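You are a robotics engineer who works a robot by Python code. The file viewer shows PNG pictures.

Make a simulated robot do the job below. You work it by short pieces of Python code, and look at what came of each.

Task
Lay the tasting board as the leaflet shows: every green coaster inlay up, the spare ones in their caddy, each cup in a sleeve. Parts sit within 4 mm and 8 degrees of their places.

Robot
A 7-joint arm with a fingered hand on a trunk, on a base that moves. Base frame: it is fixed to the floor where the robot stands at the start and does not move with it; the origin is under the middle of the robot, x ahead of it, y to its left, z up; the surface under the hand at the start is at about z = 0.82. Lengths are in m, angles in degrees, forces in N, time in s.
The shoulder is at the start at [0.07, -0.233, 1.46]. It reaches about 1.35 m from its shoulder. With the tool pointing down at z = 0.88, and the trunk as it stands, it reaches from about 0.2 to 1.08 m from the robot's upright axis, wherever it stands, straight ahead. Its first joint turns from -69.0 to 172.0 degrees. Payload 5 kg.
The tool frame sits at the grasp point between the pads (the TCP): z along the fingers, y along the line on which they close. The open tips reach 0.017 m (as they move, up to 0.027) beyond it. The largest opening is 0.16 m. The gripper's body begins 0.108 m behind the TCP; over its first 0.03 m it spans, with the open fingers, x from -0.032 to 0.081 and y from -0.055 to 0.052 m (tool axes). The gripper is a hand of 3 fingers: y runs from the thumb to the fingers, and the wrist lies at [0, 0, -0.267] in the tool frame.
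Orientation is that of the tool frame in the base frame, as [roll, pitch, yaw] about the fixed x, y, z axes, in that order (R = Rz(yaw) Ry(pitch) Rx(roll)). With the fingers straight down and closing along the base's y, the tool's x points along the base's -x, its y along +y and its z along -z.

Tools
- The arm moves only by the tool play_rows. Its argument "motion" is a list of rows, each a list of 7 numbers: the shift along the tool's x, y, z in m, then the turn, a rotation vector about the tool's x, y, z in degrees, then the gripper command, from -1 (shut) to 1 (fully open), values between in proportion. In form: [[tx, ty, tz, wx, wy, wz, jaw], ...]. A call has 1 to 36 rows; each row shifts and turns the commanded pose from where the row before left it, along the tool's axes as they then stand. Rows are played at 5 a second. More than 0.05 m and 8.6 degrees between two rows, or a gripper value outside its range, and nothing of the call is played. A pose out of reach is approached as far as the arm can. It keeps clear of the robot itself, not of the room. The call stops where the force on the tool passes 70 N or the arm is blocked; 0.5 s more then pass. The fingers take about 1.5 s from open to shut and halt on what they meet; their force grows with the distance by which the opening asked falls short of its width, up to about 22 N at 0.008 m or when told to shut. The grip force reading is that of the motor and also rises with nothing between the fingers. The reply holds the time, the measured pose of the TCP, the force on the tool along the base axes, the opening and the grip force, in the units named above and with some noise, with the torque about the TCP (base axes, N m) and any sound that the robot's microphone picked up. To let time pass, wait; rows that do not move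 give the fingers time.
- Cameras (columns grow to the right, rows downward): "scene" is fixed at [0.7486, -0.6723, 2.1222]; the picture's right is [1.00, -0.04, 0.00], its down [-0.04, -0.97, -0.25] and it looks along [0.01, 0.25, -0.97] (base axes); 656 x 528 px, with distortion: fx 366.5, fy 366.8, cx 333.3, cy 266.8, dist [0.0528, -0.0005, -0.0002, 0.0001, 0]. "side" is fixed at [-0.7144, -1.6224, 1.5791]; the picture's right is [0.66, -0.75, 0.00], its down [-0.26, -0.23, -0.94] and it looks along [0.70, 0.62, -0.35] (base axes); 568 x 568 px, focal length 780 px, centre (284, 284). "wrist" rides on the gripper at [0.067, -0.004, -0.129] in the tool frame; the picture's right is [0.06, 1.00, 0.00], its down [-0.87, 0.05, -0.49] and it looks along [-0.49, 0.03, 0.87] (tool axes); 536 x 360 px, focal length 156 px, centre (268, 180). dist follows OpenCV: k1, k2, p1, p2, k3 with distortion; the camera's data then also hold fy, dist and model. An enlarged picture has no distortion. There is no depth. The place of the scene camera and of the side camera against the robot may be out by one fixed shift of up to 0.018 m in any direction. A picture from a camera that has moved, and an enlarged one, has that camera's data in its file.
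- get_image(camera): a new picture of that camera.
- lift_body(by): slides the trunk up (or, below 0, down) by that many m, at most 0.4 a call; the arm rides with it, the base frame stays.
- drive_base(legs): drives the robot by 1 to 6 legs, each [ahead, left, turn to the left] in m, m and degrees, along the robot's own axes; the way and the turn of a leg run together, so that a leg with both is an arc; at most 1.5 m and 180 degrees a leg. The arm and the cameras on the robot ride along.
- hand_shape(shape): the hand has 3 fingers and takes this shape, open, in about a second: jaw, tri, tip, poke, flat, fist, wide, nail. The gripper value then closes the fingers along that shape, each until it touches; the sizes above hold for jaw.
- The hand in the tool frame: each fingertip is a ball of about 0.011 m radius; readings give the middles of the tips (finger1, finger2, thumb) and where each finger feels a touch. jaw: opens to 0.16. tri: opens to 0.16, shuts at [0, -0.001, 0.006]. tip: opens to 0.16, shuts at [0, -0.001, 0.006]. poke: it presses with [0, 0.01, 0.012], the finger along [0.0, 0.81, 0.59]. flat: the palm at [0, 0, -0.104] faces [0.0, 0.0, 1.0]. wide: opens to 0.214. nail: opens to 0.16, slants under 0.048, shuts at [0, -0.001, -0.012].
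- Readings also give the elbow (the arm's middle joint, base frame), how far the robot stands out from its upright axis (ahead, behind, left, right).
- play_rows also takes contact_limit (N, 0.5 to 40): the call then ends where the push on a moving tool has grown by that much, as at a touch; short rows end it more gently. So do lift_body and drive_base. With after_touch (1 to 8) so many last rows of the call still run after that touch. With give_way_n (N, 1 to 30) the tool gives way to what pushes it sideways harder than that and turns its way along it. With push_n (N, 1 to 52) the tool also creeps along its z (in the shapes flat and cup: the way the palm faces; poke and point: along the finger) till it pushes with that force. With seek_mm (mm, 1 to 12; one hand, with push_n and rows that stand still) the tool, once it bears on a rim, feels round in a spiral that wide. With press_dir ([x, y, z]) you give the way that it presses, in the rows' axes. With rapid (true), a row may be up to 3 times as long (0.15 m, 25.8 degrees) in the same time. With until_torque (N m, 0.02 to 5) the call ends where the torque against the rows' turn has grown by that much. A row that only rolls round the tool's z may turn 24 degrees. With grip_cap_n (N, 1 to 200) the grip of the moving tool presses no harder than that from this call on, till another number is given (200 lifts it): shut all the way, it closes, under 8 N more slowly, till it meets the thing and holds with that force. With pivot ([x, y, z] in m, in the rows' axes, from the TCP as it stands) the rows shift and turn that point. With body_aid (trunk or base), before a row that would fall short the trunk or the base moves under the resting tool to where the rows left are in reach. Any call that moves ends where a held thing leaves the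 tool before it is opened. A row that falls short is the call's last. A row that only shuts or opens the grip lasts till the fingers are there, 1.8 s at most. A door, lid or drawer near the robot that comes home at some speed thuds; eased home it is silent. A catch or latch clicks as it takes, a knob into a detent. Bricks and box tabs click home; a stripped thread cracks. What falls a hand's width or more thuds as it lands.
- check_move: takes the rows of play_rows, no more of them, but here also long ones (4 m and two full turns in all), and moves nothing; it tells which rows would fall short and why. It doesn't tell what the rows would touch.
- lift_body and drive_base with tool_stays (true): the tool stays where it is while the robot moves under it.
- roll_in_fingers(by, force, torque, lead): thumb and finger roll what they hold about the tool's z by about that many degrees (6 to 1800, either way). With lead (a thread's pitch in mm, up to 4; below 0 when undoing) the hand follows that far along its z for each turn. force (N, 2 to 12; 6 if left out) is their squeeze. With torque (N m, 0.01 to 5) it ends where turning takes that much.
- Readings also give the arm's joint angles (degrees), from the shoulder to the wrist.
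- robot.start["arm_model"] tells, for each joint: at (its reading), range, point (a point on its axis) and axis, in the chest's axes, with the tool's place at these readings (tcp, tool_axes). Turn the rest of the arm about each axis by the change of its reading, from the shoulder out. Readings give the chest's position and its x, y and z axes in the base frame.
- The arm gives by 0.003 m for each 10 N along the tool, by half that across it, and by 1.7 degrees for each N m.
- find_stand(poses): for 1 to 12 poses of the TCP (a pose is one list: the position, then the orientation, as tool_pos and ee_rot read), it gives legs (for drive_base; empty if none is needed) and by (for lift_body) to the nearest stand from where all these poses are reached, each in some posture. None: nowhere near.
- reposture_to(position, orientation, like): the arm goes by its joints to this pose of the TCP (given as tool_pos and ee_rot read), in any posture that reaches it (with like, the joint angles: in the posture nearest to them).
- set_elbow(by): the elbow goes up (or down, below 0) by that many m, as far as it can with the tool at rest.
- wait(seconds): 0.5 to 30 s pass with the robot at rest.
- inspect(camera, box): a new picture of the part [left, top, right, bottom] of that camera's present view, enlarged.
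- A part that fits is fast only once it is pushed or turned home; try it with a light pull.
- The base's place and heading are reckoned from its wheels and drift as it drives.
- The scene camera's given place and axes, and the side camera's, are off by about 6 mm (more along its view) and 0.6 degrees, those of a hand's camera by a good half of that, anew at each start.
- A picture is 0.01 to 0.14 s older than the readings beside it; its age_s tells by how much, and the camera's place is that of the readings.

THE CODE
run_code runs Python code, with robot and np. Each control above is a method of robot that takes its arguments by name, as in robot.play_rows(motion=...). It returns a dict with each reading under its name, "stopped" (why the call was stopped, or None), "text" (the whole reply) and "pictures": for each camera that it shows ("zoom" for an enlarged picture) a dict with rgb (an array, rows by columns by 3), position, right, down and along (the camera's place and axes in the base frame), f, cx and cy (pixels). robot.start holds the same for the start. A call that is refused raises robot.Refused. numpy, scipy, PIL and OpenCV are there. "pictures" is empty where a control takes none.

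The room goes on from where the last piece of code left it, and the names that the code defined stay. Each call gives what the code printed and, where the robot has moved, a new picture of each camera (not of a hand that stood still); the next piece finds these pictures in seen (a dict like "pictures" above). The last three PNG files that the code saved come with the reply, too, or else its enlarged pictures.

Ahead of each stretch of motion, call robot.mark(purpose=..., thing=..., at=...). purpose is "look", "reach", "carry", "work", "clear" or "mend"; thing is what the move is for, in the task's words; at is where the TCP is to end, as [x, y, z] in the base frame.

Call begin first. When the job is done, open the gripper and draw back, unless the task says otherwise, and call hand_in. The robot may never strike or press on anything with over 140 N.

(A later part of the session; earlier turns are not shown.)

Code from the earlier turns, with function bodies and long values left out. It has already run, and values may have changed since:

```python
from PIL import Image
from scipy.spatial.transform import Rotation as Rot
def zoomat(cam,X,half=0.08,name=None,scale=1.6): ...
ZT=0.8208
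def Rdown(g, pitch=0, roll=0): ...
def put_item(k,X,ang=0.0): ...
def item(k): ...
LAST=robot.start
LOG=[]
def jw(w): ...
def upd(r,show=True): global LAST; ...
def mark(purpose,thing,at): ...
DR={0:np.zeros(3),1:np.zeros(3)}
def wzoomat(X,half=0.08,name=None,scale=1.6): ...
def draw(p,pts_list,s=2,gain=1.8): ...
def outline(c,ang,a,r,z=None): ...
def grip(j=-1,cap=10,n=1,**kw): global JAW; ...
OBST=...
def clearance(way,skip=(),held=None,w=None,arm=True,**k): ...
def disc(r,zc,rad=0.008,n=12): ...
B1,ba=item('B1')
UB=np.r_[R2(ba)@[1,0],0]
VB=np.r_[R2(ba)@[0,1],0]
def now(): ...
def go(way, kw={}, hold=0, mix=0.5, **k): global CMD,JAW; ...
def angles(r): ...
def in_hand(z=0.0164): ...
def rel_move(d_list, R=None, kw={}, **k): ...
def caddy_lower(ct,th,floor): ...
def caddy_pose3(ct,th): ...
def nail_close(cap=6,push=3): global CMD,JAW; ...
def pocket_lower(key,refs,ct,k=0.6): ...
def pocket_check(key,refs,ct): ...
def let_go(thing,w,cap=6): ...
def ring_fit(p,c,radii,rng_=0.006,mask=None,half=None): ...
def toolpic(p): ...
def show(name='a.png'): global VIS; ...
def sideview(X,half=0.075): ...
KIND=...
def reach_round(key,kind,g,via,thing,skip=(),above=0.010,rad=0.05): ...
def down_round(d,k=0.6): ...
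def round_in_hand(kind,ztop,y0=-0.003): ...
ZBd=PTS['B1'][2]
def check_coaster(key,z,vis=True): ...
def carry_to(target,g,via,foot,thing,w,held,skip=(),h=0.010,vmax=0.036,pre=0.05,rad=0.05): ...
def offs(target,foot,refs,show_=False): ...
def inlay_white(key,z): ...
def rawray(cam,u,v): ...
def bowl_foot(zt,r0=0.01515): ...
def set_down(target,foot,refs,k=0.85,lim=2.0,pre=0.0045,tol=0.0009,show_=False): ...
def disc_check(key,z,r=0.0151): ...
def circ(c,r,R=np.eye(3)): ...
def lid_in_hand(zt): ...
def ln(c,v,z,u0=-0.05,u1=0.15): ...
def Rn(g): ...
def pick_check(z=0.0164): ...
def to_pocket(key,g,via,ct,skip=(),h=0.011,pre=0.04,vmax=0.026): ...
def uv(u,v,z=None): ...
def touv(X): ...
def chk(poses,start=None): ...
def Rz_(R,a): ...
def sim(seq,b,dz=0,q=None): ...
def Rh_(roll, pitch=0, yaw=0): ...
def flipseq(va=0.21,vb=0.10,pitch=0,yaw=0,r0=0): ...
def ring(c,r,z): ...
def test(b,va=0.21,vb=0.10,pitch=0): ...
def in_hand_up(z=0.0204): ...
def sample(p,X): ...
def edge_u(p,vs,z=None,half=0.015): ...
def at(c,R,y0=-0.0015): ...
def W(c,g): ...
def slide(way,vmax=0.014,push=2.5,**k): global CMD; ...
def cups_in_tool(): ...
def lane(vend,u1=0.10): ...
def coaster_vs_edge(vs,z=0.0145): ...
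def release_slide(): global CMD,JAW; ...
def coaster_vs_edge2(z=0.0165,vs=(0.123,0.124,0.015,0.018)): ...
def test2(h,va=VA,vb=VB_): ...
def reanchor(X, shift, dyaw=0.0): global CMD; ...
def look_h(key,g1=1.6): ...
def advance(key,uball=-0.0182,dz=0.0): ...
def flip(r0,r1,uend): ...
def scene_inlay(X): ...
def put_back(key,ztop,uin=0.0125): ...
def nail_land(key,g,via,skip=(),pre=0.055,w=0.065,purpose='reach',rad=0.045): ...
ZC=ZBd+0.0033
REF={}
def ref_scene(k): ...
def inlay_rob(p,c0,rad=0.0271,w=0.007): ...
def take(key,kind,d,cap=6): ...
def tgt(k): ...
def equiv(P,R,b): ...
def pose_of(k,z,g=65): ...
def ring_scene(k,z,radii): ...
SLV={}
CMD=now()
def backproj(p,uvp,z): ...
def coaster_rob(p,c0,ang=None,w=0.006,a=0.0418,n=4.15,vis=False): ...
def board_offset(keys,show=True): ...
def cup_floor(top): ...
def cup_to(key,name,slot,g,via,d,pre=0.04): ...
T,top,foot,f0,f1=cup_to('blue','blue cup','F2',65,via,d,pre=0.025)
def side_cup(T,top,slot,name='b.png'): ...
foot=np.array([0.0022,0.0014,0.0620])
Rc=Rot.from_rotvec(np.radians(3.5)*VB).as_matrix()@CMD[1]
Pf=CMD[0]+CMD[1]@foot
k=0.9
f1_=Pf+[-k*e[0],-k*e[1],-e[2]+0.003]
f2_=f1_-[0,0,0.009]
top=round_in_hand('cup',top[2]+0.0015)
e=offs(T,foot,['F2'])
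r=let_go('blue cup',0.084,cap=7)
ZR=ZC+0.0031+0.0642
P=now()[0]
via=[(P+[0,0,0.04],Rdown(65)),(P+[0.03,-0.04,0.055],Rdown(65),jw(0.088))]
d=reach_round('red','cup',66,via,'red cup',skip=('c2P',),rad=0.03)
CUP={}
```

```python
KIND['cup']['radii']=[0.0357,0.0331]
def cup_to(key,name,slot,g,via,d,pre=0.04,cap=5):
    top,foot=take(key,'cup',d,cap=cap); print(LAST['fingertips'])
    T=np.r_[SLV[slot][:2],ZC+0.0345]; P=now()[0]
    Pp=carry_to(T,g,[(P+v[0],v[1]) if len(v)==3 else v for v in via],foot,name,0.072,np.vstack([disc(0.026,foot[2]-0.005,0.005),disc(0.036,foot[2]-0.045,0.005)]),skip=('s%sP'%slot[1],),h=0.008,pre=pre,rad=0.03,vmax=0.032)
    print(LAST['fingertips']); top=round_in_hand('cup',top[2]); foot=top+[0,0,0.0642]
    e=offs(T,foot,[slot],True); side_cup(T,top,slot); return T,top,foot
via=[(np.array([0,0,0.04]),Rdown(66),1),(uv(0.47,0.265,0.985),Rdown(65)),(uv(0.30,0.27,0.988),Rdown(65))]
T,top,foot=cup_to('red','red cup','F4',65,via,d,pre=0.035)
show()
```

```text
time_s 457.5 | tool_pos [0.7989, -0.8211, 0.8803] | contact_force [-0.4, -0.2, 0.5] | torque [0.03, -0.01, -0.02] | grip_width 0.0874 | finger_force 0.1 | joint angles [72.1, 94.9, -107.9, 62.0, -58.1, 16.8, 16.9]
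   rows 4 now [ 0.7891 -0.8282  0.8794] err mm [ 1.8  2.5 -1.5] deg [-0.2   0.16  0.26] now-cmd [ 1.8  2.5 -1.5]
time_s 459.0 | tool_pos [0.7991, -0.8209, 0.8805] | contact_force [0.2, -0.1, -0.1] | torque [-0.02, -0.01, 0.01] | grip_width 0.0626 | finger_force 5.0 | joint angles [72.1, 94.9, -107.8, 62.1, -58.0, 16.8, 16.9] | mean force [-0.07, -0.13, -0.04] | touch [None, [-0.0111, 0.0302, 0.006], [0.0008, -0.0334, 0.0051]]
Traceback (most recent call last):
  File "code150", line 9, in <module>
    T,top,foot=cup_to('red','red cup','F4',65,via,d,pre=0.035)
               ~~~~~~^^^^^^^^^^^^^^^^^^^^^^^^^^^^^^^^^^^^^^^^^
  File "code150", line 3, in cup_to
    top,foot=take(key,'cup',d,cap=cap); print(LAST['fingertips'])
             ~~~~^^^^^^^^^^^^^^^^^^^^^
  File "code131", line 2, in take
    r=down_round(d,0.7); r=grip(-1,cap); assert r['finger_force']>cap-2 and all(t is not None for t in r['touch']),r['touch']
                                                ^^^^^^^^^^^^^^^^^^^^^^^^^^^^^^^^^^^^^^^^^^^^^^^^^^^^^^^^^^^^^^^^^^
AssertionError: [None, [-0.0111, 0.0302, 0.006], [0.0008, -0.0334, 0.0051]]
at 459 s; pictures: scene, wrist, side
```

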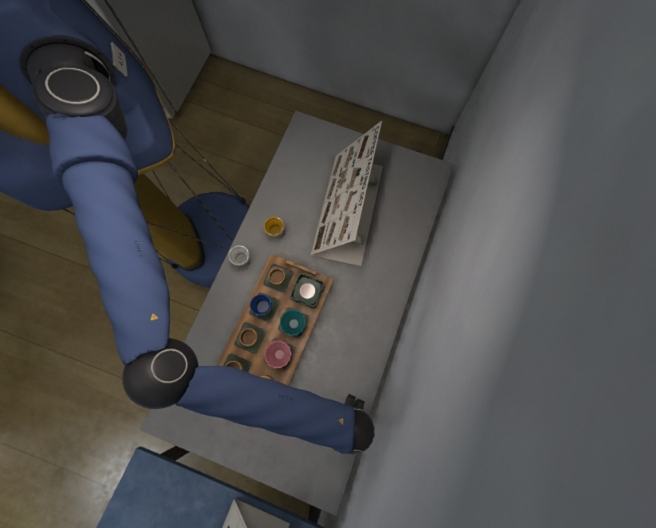

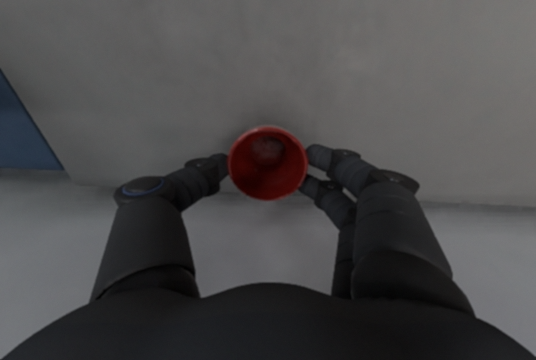

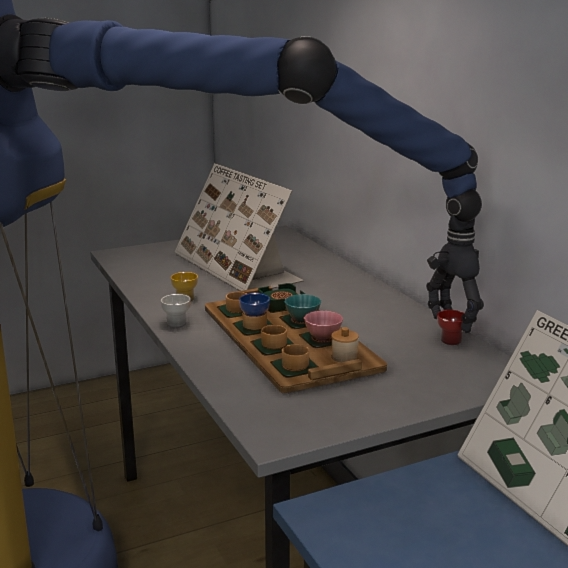

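```python
print(LAST['fingertips'])
zt=now()[0][2]-(ZT+0.0642); top=round_in_hand('cup',zt)
P,R=now(); p=wzoomat(P,0.06); Image.fromarray(draw(p,[],2,2.6)).save('b.png')
for L in LOG:
    if 436<L['time_s'] and L.get('touch'): print(L['time_s'],L['finger_force'],L['fingertips'])
show()
```

```text
[[0.0147, 0.0432, 0.0055], [-0.0148, 0.0388, 0.0068], [-0.0006, -0.0448, 0.0047]]
   in hand [ 2.2 -0.6 -4.5]
442.3 6.7 [[0.0151, 0.0431, 0.0051], [-0.0143, 0.0401, 0.0058], [0.0002, -0.0421, 0.0053]]
447.0 7.2 [[0.0151, 0.0431, 0.0051], [-0.0151, 0.0384, 0.0063], [0.0002, -0.0421, 0.0053]]
448.7 6.7 [[0.0151, 0.0431, 0.0051], [-0.0151, 0.0384, 0.0063], [0.0002, -0.0421, 0.0053]]
451.0 7.0 [[0.0151, 0.0431, 0.0051], [-0.0151, 0.0384, 0.0063], [0.0002, -0.0421, 0.0053]]
459.0 5.0 [[0.0147, 0.0432, 0.0055], [-0.0148, 0.0388, 0.0068], [-0.0006, -0.0448, 0.0047]]
at 459 s; pictures: b.png, a.png
```

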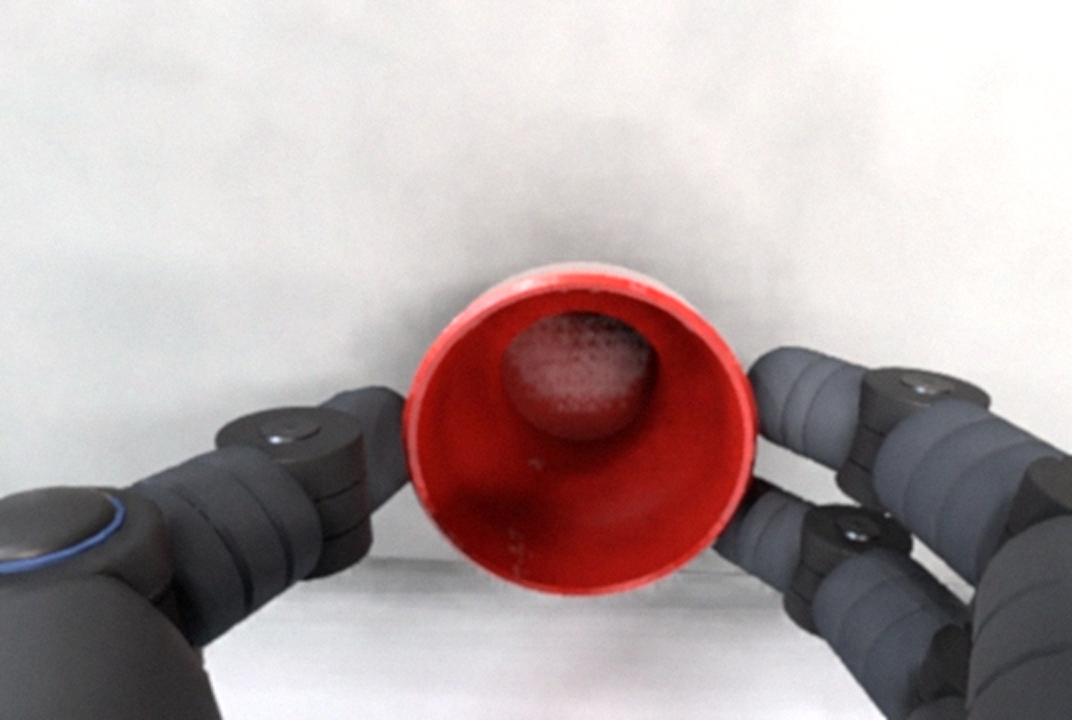

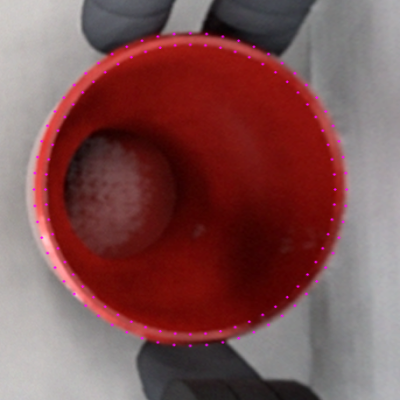

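```python
r=grip(-1,7.5,n=2); print(r['fingertips'])
top=round_in_hand('cup',zt)
def cup_carry(name,slot,g,via,top,pre=0.04):
    foot=top+[0,0,0.0642]; T=np.r_[SLV[slot][:2],ZC+0.0345]; P=now()[0]
    Pp=carry_to(T,g,[(P+v[0],v[1]) if len(v)==3 else v for v in via],foot,name,0.072,np.vstack([disc(0.026,foot[2]-0.005,0.005),disc(0.036,foot[2]-0.045,0.005)]),skip=('s%sP'%slot[1],),h=0.008,pre=pre,rad=0.03,vmax=0.032)
    print(LAST['fingertips']); top=round_in_hand('cup',top[2]); foot=top+[0,0,0.0642]
    e=offs(T,foot,[slot],True); side_cup(T,top,slot); return T,top,foot
if all(t is not None for t in r['touch']):
    OBST.pop('red',None); T,top,foot=cup_carry('red cup','F4',65,via,top,pre=0.035)
show()
```

```text
time_s 459.5 | tool_pos [0.799, -0.821, 0.8802] | contact_force [0.0, -0.5, 0.1] | torque [0.03, 0.0, -0.01] | grip_width 0.0606 | finger_force 7.2 | joint angles [72.1, 94.9, -107.9, 62.1, -58.0, 16.8, 16.9] | mean force [0.23, -0.14, 0.21] | touch [[0.0144, 0.0327, 0.0068], [-0.0101, 0.0295, 0.0066], [0.0007, -0.0346, 0.0044]]
[[0.0151, 0.042, 0.0062], [-0.015, 0.0376, 0.0063], [-0.0001, -0.0429, 0.0051]]
   in hand [ 2.2 -0.2 -4.5]
   clearance: {'wall': (29, 0), 'jarP': (18, 19)} of 25 ik err 0.0 q end [  70.  134. -110.  117.  -53.   -3.   26.]
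time_s 464.3 | tool_pos [0.4353, -0.6606, 0.9411] | contact_force [0.0, -0.1, 0.1] | torque [-0.02, -0.02, 0.01] | grip_width 0.0604 | finger_force 7.5 | joint angles [82.5, 136.7, -111.3, 115.9, -63.4, -6.3, 22.6] | touch [[0.0136, 0.0336, 0.0059], [-0.0114, 0.03, 0.0061], [0.0009, -0.0341, 0.0039]]
   rows 18 now [ 0.4271 -0.6664  0.9417] err mm [-1. -2. -2.] deg [ 0.21 -0.12  0.08] now-cmd [-0.4 -1.4 -2.6]
[[0.0148, 0.0415, 0.0062], [-0.015, 0.0376, 0.0063], [-0.0001, -0.0429, 0.0051]]
   in hand [ 2.2 -0.2 -4.5]
    F4 u -0.6 v 1.3 yaw 0.3 n 75 e 0.13
   foot-target u 0.5 v -3.3 z 6.0
   right dir in u,v 0.91 -0.42 rim offset 2.0
at 464 s; pictures: scene, wrist, side, c.png, b.png, a.png
```

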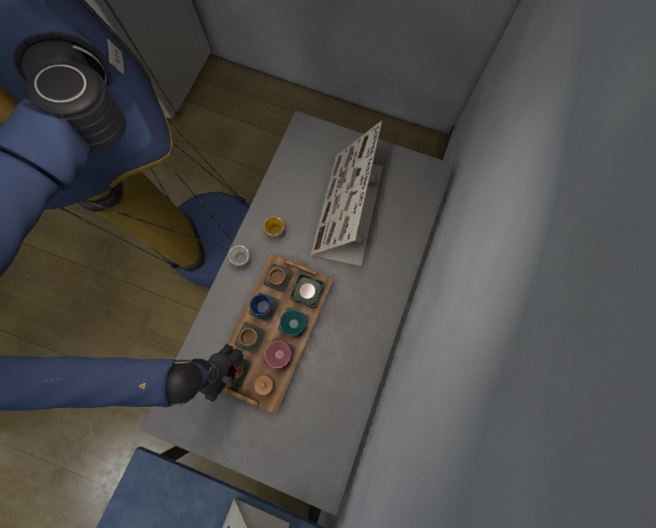

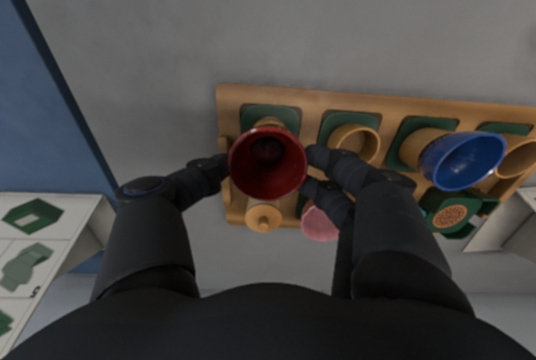

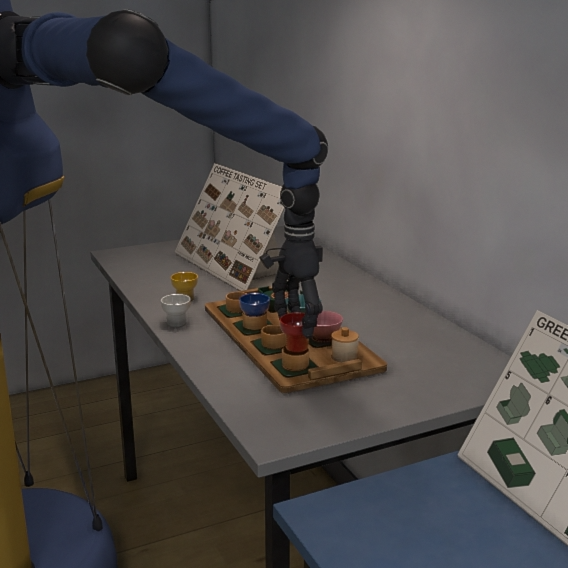

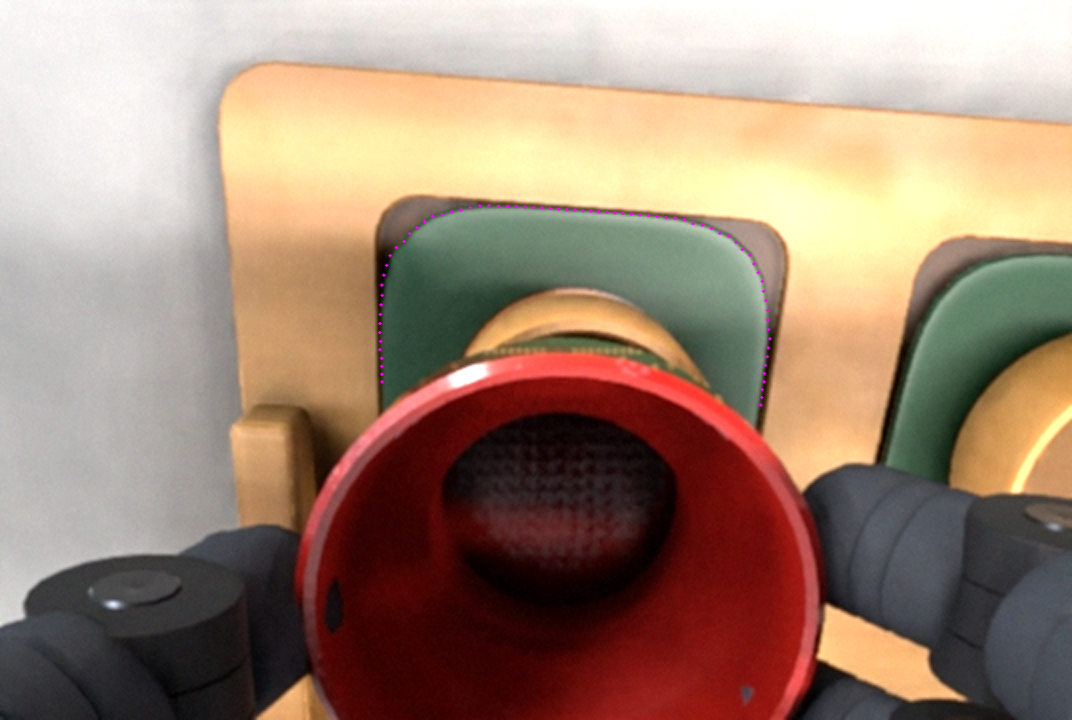

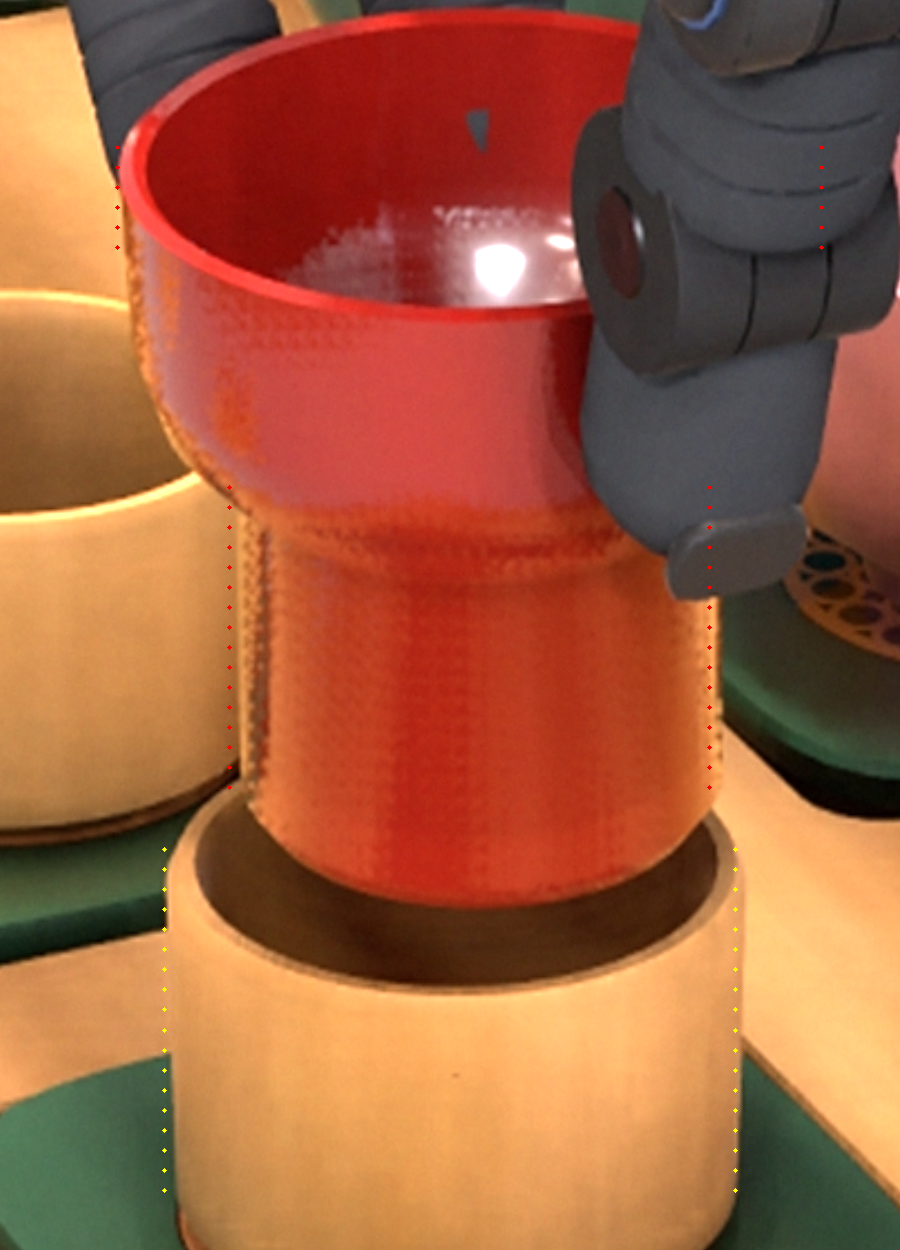

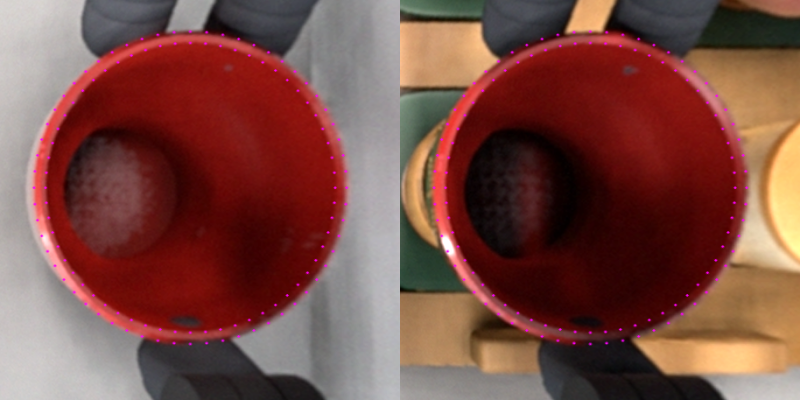

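```python
def insert(T,foot,slot,name,bias=np.zeros(3),k=0.85):
    # bias: where the foot really is against the hand camera's estimate
    mark('carry',name,np.r_[T[:2],ZC+0.0031+foot[2]])
    e=offs(T,foot,[slot])+bias; d=-k*e; d[2]=0
    r=rel_move([d+[0,0,min(-0.0005,0.0035-e[2])],d+[0,0,-e[2]-0.003]],kw=dict(contact_limit=1.8),rad=0.001,vmax=0.003,v0=0.003,v1=0.003)
    e=offs(T,foot,[slot])+bias
    if r['stopped'] or np.linalg.norm(e[:2])>0.003: print('   check!'); return e
    d=-0.8*e; d[2]=0
    if np.linalg.norm(d)<0.0005: d*=0
    r=rel_move([d-[0,0,0.003],d+[0,0,-0.0365-e[2]]],kw=dict(contact_limit=2.0),rad=0.001,vmax=0.004,v0=0.003,v1=0.002)
    return offs(T,foot,[slot])+bias
e=insert(T,foot,'F4','red cup',bias=0.0007*UB); side_cup(T,top,'F4')
show()
```

```text
foot-target u 0.5 v -3.3 z 6.0
time_s 465.6 | tool_pos [0.4369, -0.6573, 0.9327] | contact_force [-0.4, 0.6, -1.2] | torque [0.0, 0.02, 0.0] | grip_width 0.0604 | finger_force 7.4 | joint angles [82.8, 136.2, -112.4, 115.9, -62.7, -6.9, 22.9] | touch [[0.0134, 0.0333, 0.0059], [-0.0114, 0.0305, 0.0054], [0.001, -0.0347, 0.0044]]
   rows 4 now [ 0.4287 -0.6611  0.9327] err mm [ 1.   0.9 -2.6] deg [0.12 0.01 0.41] now-cmd [ 1.   0.9 -2.6]
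   foot-target u 0.6 v 1.3 z -2.9
time_s 468.0 | tool_pos [0.4343, -0.6585, 0.9031] | contact_force [0.0, -0.5, -0.4] | torque [0.02, 0.01, -0.03] | grip_width 0.0604 | finger_force 8.0 | joint angles [83.8, 135.4, -115.6, 114.5, -60.4, -7.9, 21.9] | touch [[0.0148, 0.0333, 0.0059], [-0.0119, 0.0303, 0.0064], [0.0013, -0.034, 0.0044]]
   >> stopped in row 9: the force on the tool changed by as much as was asked; the commanded pose now lies on the row's line, as far along as the tool got {}
   rows 9 now [ 0.4264 -0.6632  0.9031] err mm [ 0.  -0.8  1.4] deg [ 0.08 -0.01  0.35] now-cmd [ 0.  -0.8  0. ]
   foot-target u -0.5 v -1.0 z -32.5
   right dir in u,v 0.91 -0.42 rim offset 0.1
at 468 s; pictures: scene, wrist, side, b.png, a.png
```

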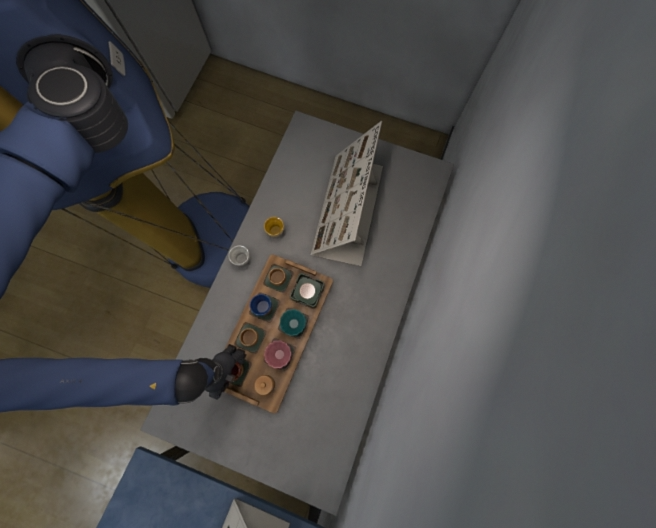

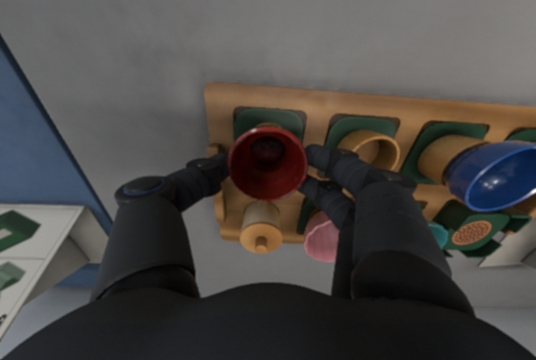

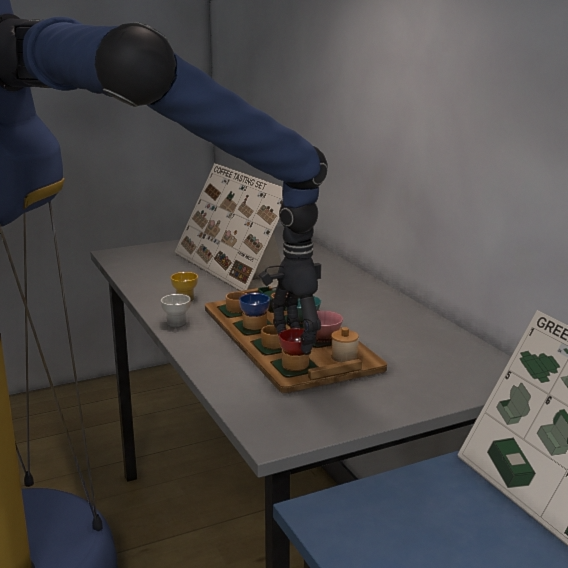

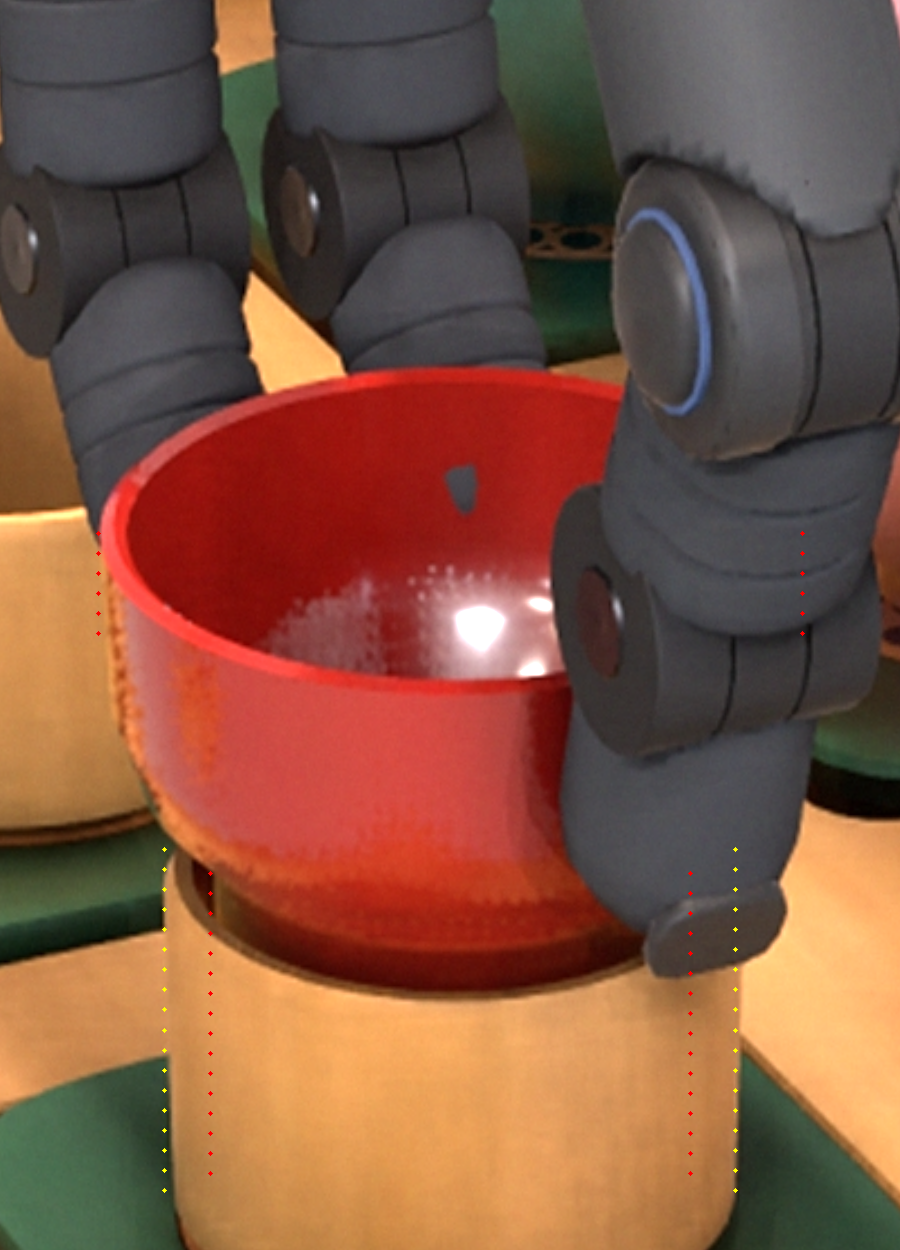

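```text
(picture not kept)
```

```python
r=let_go('red cup',0.084,cap=7); angles(r); assert r['grip_width']>0.08
OBST['c4P']=(np.r_[T[:2],ZR],0.0355)
bn=np.array(LAST['robot x, y, heading']); P=now()[0]; H0=uv(0.17,0.36,0.96)
for turn in(-40,-48):
    b=bn+[0,0,turn]
    seq=[(P+[0,0,0.05],Rdown(65))]+[equiv(H0,Rdown(50),bn+t*(b-bn)) for t in(0,0.5,1)]+[equiv(*w,b) for w in [pose_of('yellow',0.95,30),pose_of('yellow',0.88,30),pose_of('yellow',0.96,30),(uv(0.17,0.6,0.99),Rdown(20)),pose_of('F3',0.99,20),pose_of('F3',0.90,20),pose_of('F3',0.96,20),pose_of('white',0.95,20),pose_of('white',0.88,20),pose_of('white',0.955,20),pose_of('F1',0.955,20),pose_of('F1',0.90,20),pose_of('F1',0.98,20)]]
    print(turn,chk(seq).split('\n')[0][:200])
show()
```

```text
time_s 469.1 | tool_pos [0.4344, -0.6582, 0.9027] | contact_force [0.5, -0.1, 0.1] | torque [0.02, -0.02, 0.02] | grip_width 0.0828 | finger_force 0.0 | joint angles [83.8, 135.4, -115.7, 114.5, -60.4, -8.0, 22.0] | mean force [-0.15, -0.03, 0.13]
   tips [[0.0149, 0.0515, 0.0062], [-0.0155, 0.0516, 0.0054], [-0.0007, -0.0542, 0.005]] angles [None, None, None]
-40 every row is in reach
-48 every row is in reach
at 469 s; pictures: scene, wrist, side, a.png
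```

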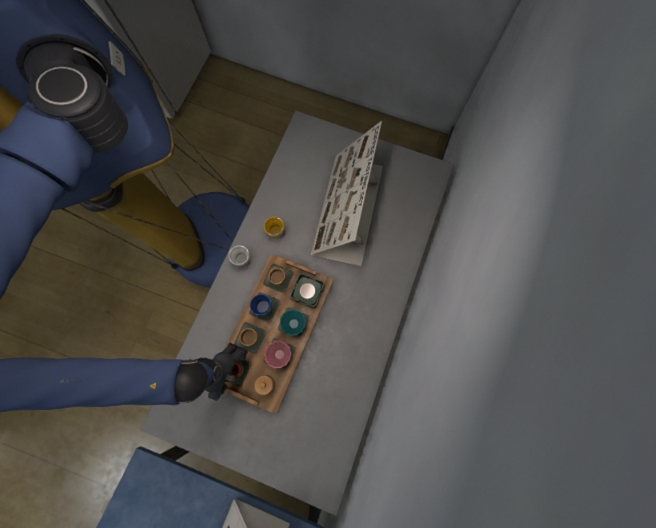

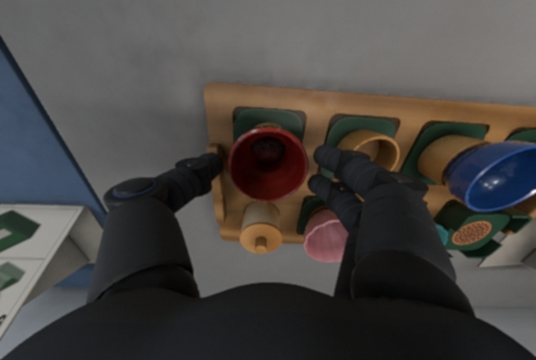

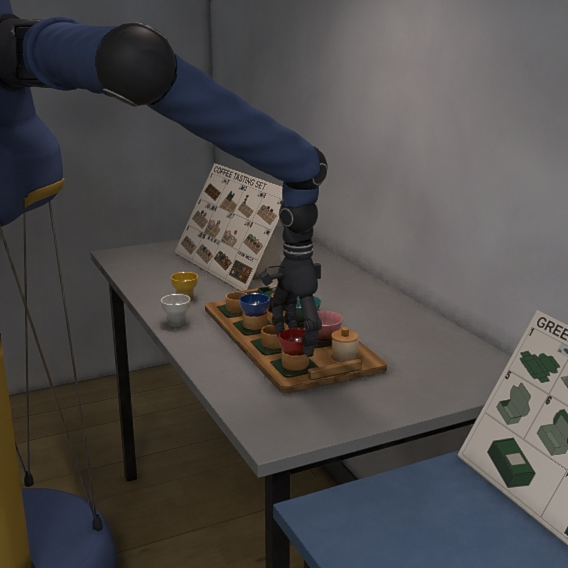

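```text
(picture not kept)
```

```python
mark('reach','yellow cup',np.r_[item('yellow')[0][:2],0.88])
way=[(P+[0,0,0.045],Rdown(65)),(H0,Rdown(55),jw(0.088))]
assert clearance(way,skip=('c4P','s4P'),rad=0.025)>0.015
r=go(way,rad=0.025); assert not r['stopped']
r=upd(robot.drive_base(legs=[[0,0,-45]],tool_stays=True)); print(r['robot x, y, heading'],r['stopped'])
EPOCH=4; DR[4]=0.35*DR[3]+0.65*DR[2]; CMD=now()
p=robot.get_image(camera='wrist')['pictures']['wrist']; p['epoch']=EPOCH
L=[(ring(SLV[k],0.0285,ZC+0.0345),(255,255,0)) for k in('F1','F3')]+[(outline(np.r_[item(k)[0][:2],ZBd],ba,0.0436,0.0097),(255,0,0)) for k in('F1','F2','F3','F4')]
Image.fromarray(draw(p,L,2.5,2.0)).save('b.png')
for k in('F2','F3','F4'):
    try:
        pz=wzoomat(REF[k],0.065); c,an,n_,e=coaster_rob(pz,REF[k],w=0.009); print(k,((c-REF[k])*1000).round(1),round(an-ba,1),n_,round(e,2))
    except Exception as ex: print(k,ex)
show()
```

```text
clearance: {'s3P': (35, 0)} of 8 ik err 0.0 q end [  78.  136. -110.  129.  -63.  -10.   45.]
time_s 470.8 | tool_pos [0.4313, -0.5634, 0.9619] | contact_force [0.0, 0.6, -0.9] | torque [0.01, -0.01, 0.0] | grip_width 0.0864 | finger_force 0.0 | joint angles [81.8, 137.2, -109.8, 128.8, -65.7, -11.0, 44.3]
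   rows 6 now [ 0.4253 -0.5662  0.9622] err mm [0.9 0.4 2.2] deg [ 0.01 -0.43  0.01] now-cmd [0.6 0.1 2.1]
time_s 477.4 | tool_pos [0.4304, -0.5642, 0.9608] | contact_force [0.5, 0.0, 0.0] | torque [0.01, -0.04, 0.0] | grip_width 0.0864 | finger_force 0.2 | joint angles [85.2, 72.3, -102.5, 121.6, -76.2, -10.2, 59.6]
[0.1039, 0.0731, -23.7] None
F2 [-1.1 -2.1  0. ] -0.2 63 0.19
F3 [-1.  -1.8  0. ] -1.4 109 0.26
F4 [-1.  -1.8  0. ] 0.1 100 0.18
at 477 s; pictures: scene, wrist, side, b.png, a.png
```

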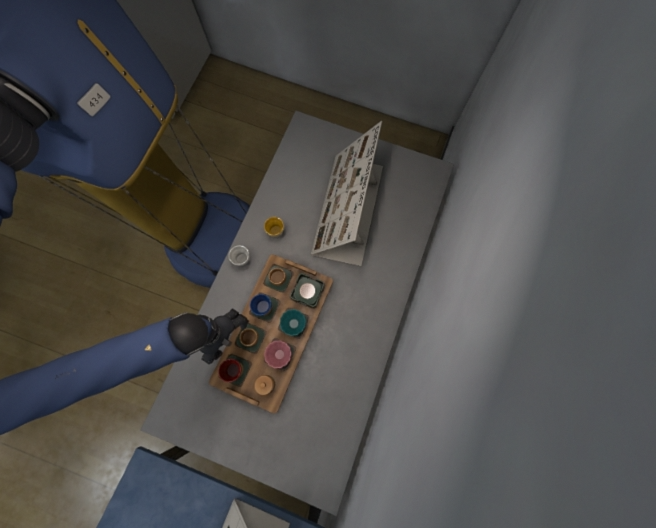

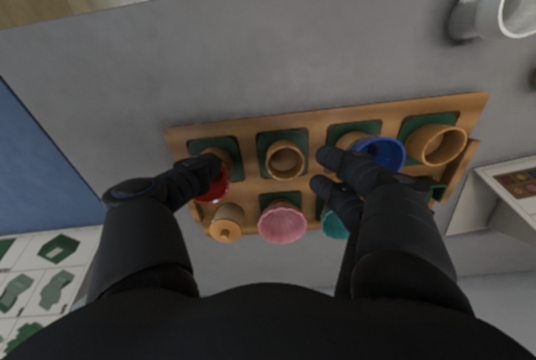

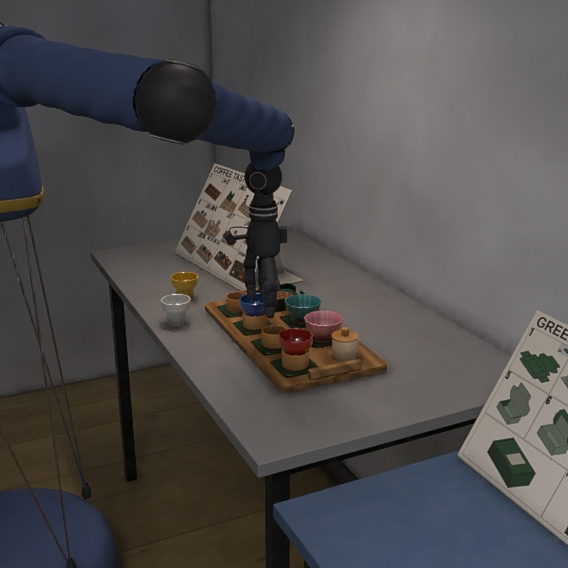

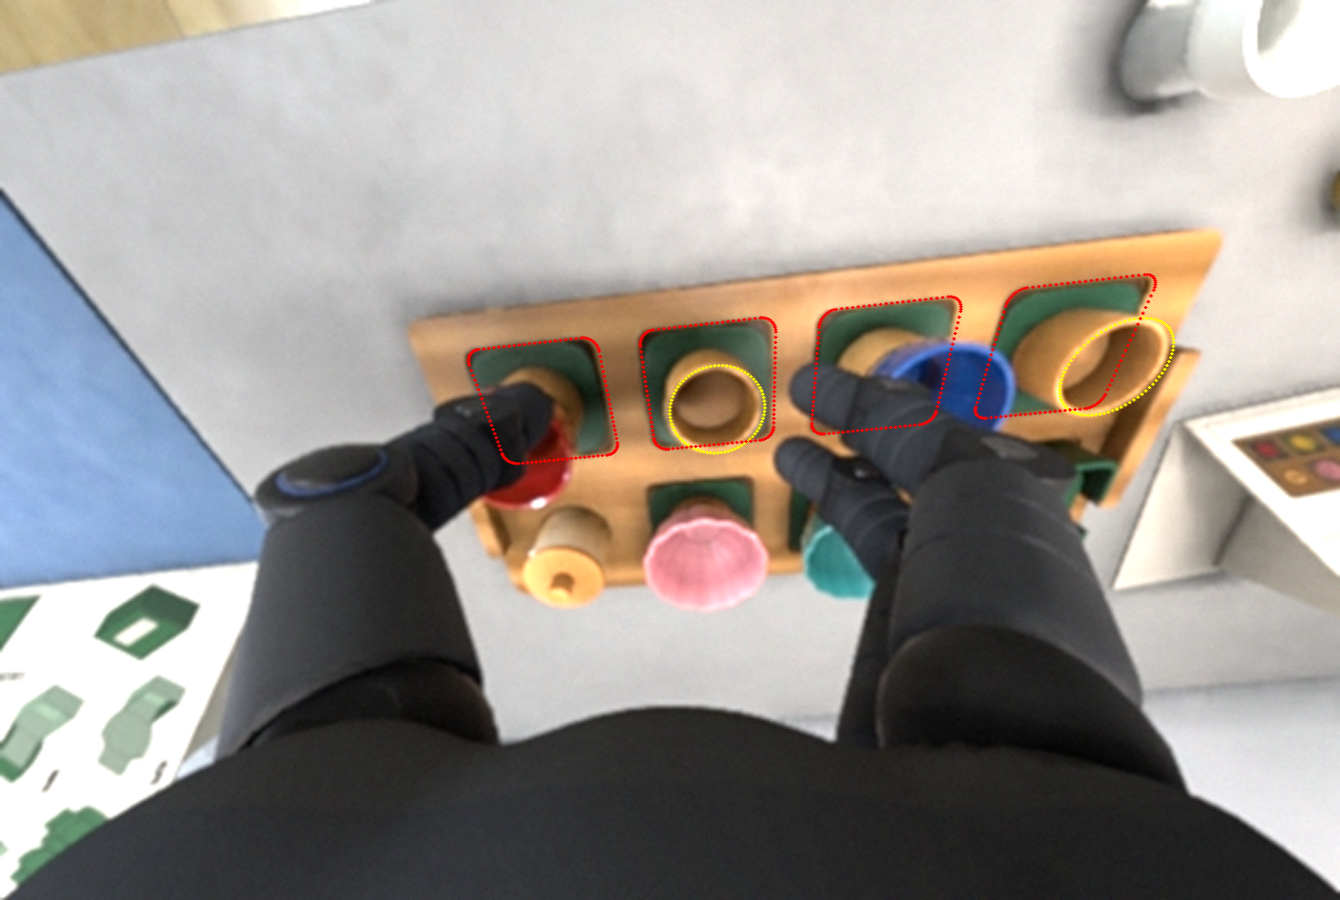

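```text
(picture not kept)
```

```python
reanchor(REF['F3'],np.array([0.001,0.0019]),0.1)
for k in('yellow','white'):
    c=item(k)[0]; p=zoomat('scene',c,0.05); c2,vis=ring_fit(p,[c[0],c[1],ZT+0.0642],KIND['cup']['radii']); print(k,((c2-c)*1000).round(1)); put_item(k,c2); OBST[k]=(c2,0.0358)
d=reach_round('yellow','cup',30,[(uv(0.15,0.6,0.958),Rdown(40))],'yellow cup',rad=0.035)
CUP['F4']=ring_scene('F4',ZR,KIND['cup']['radii']); CUP['F2']=ring_scene('F2',ZR,KIND['cup']['radii'])
assert np.abs(d[:2]).max()<0.007
r=down_round(d,0.75); zt=now()[0][2]-(ZT+0.0642); top=round_in_hand('cup',zt)
show()
```

```text
yellow [0.4 1.4 0. ]
white [-0.6 -0.2  0. ]
   clearance: {'c2P': (34, 5), 'c4P': (45, 0)} of 23 ik err 0.0 q end [  80.   26. -105.  123.  -79.  -18.  132.]
   clearance: {'white': (47, 2)} of 3 ik err 0 q end [  85.   72. -102.  122.  -76.  -10.   60.]
time_s 481.3 | tool_pos [0.5577, -0.1668, 0.9113] | contact_force [0.3, 0.3, -0.3] | torque [0.0, 0.02, -0.02] | grip_width 0.0865 | finger_force 0.0 | joint angles [88.0, 23.6, -114.6, 125.2, -69.9, -16.1, 135.7]
   rows 14 now [ 0.558  -0.165   0.9108] err mm [-3.   4.6 -1.3] deg [ 0.09 -0.03  0.07] now-cmd [-3.   4.6 -1.3]
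   correction [  2.8  -4.6 -30.7]
   F4: from pocket u -0.5 v -0.3 | from coaster u 0.9 v 0.1
   F2: from pocket u -1.6 v -2.3 | from coaster u -0.7 v -2.8
time_s 482.5 | tool_pos [0.5568, -0.172, 0.8818] | contact_force [-0.4, -0.9, 0.1] | torque [-0.02, 0.02, -0.01] | grip_width 0.0865 | finger_force 0.0 | joint angles [85.6, 24.0, -115.6, 122.9, -68.7, -18.2, 133.0]
   rows 4 now [ 0.5605 -0.1724  0.8818] err mm [-2.7  0.6  0.4] deg [0.01 0.1  0.03] now-cmd [-2.7  0.6  0.4]
   in hand [ 0.2  1.6 -2.3]
at 483 s; pictures: scene, wrist, side, a.png
```

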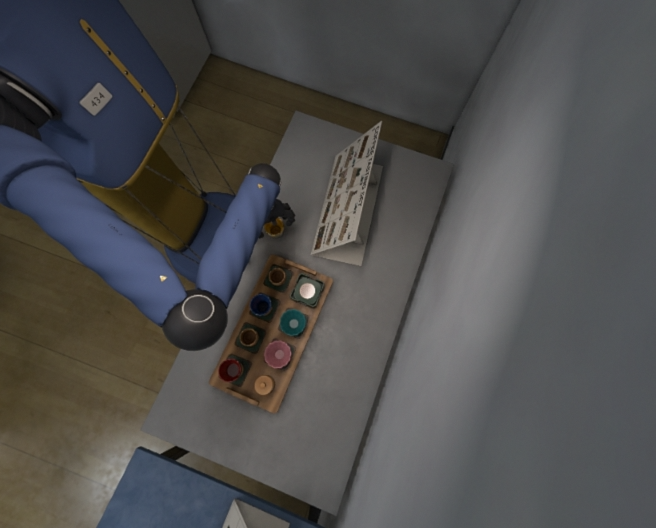

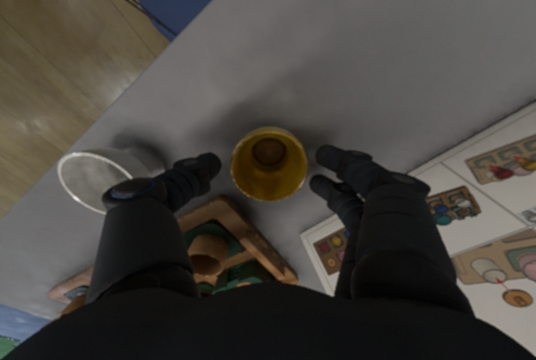

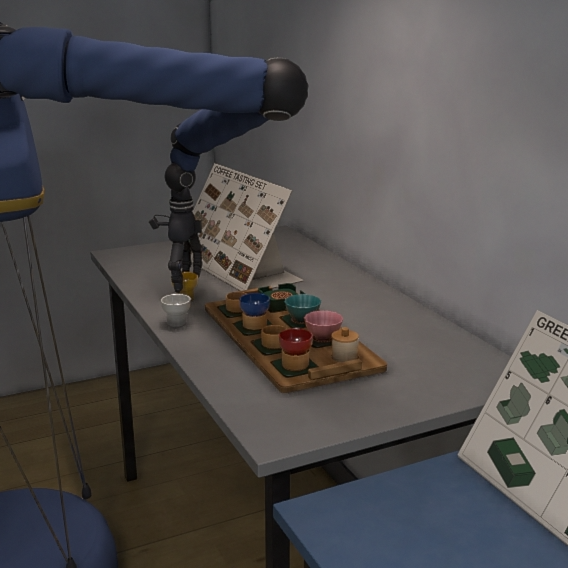

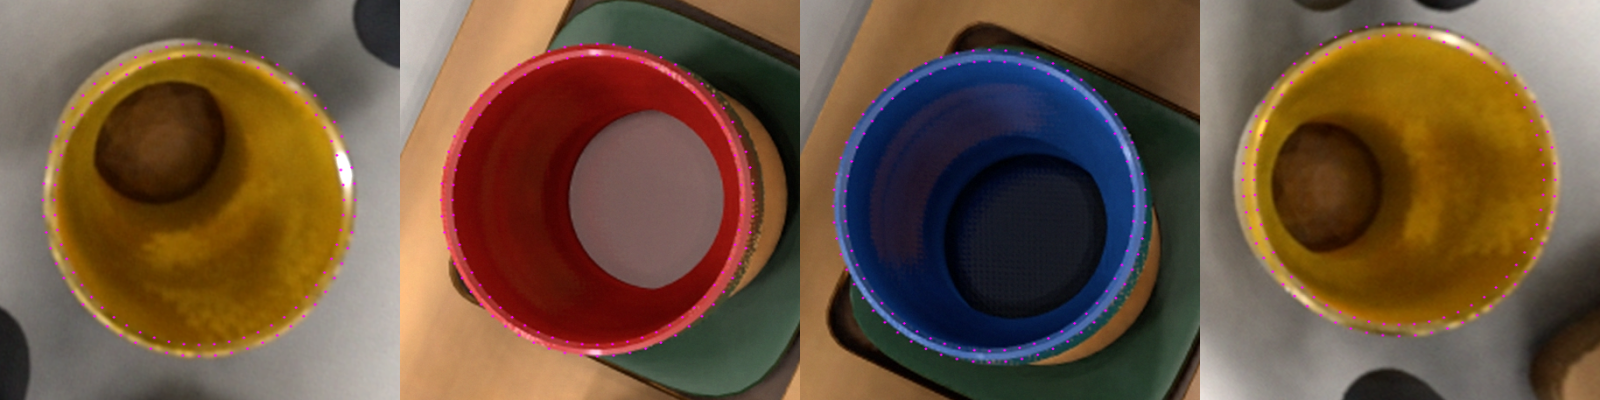

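```python
r=grip(-1,7.5); print(r['fingertips']); top=round_in_hand('cup',zt)
assert all(t is not None for t in r['touch']); OBST.pop('yellow',None)
via=[(np.array([0,0,0.05]),Rdown(30),1),(uv(0.135,0.70,0.962),Rdown(28)),(uv(0.125,0.47,0.962),Rdown(22))]
T,top,foot=cup_carry('yellow cup','F3',20,via,top,pre=0.016)
show()
```

```text
time_s 484.0 | tool_pos [0.5577, -0.1718, 0.8796] | contact_force [0.7, -0.7, -0.3] | torque [-0.02, -0.01, 0.0] | grip_width 0.0618 | finger_force 7.2 | joint angles [85.6, 24.0, -115.6, 123.0, -68.7, -18.3, 133.1] | mean force [0.19, 0.12, 0.1] | touch [[0.0125, 0.033, 0.0058], [-0.0118, 0.0334, 0.0062], [0.0025, -0.0321, 0.004]]
[[0.0143, 0.0422, 0.006], [-0.0153, 0.0413, 0.0058], [-0.0003, -0.043, 0.005]]
   in hand [-0.8  1.2 -2.3]
   clearance: {'white': (18, 10), 'pinkP': (48, 25), 's2P': (40, 20), 's1P': (43, 10), 'c2P': (22, 20), 'c4P': (47, 25)} of 26 ik err 0.0 q end [  94.   66. -115.  117.  -70.   -8.   95.]
time_s 488.3 | tool_pos [0.4695, -0.5595, 0.9442] | contact_force [0.3, -0.6, -1.7] | torque [0.02, 0.03, -0.03] | grip_width 0.0612 | finger_force 7.8 | joint angles [97.1, 65.9, -119.2, 118.5, -68.6, -8.5, 97.0] | touch [[0.0139, 0.0338, 0.0064], [-0.0117, 0.0323, 0.0062], [0.0023, -0.033, 0.0041]]
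   rows 19 now [ 0.4738 -0.559   0.9451] err mm [ 0.6  1.1 -0.8] deg [-0.05  0.01  0.02] now-cmd [-0.8  2.2 -0.6]
[[0.0143, 0.0422, 0.006], [-0.0153, 0.0413, 0.0058], [-0.0001, -0.0418, 0.0051]]
   in hand [-0.8  1.4 -2.3]
    F3 u 0.3 v 0.6 yaw -0.7 n 83 e 0.05
   foot-target u -0.1 v 0.8 z 7.2
   right dir in u,v 0.92 -0.4 rim offset -0.4
at 488 s; pictures: scene, wrist, side, c.png, b.png, a.png
```

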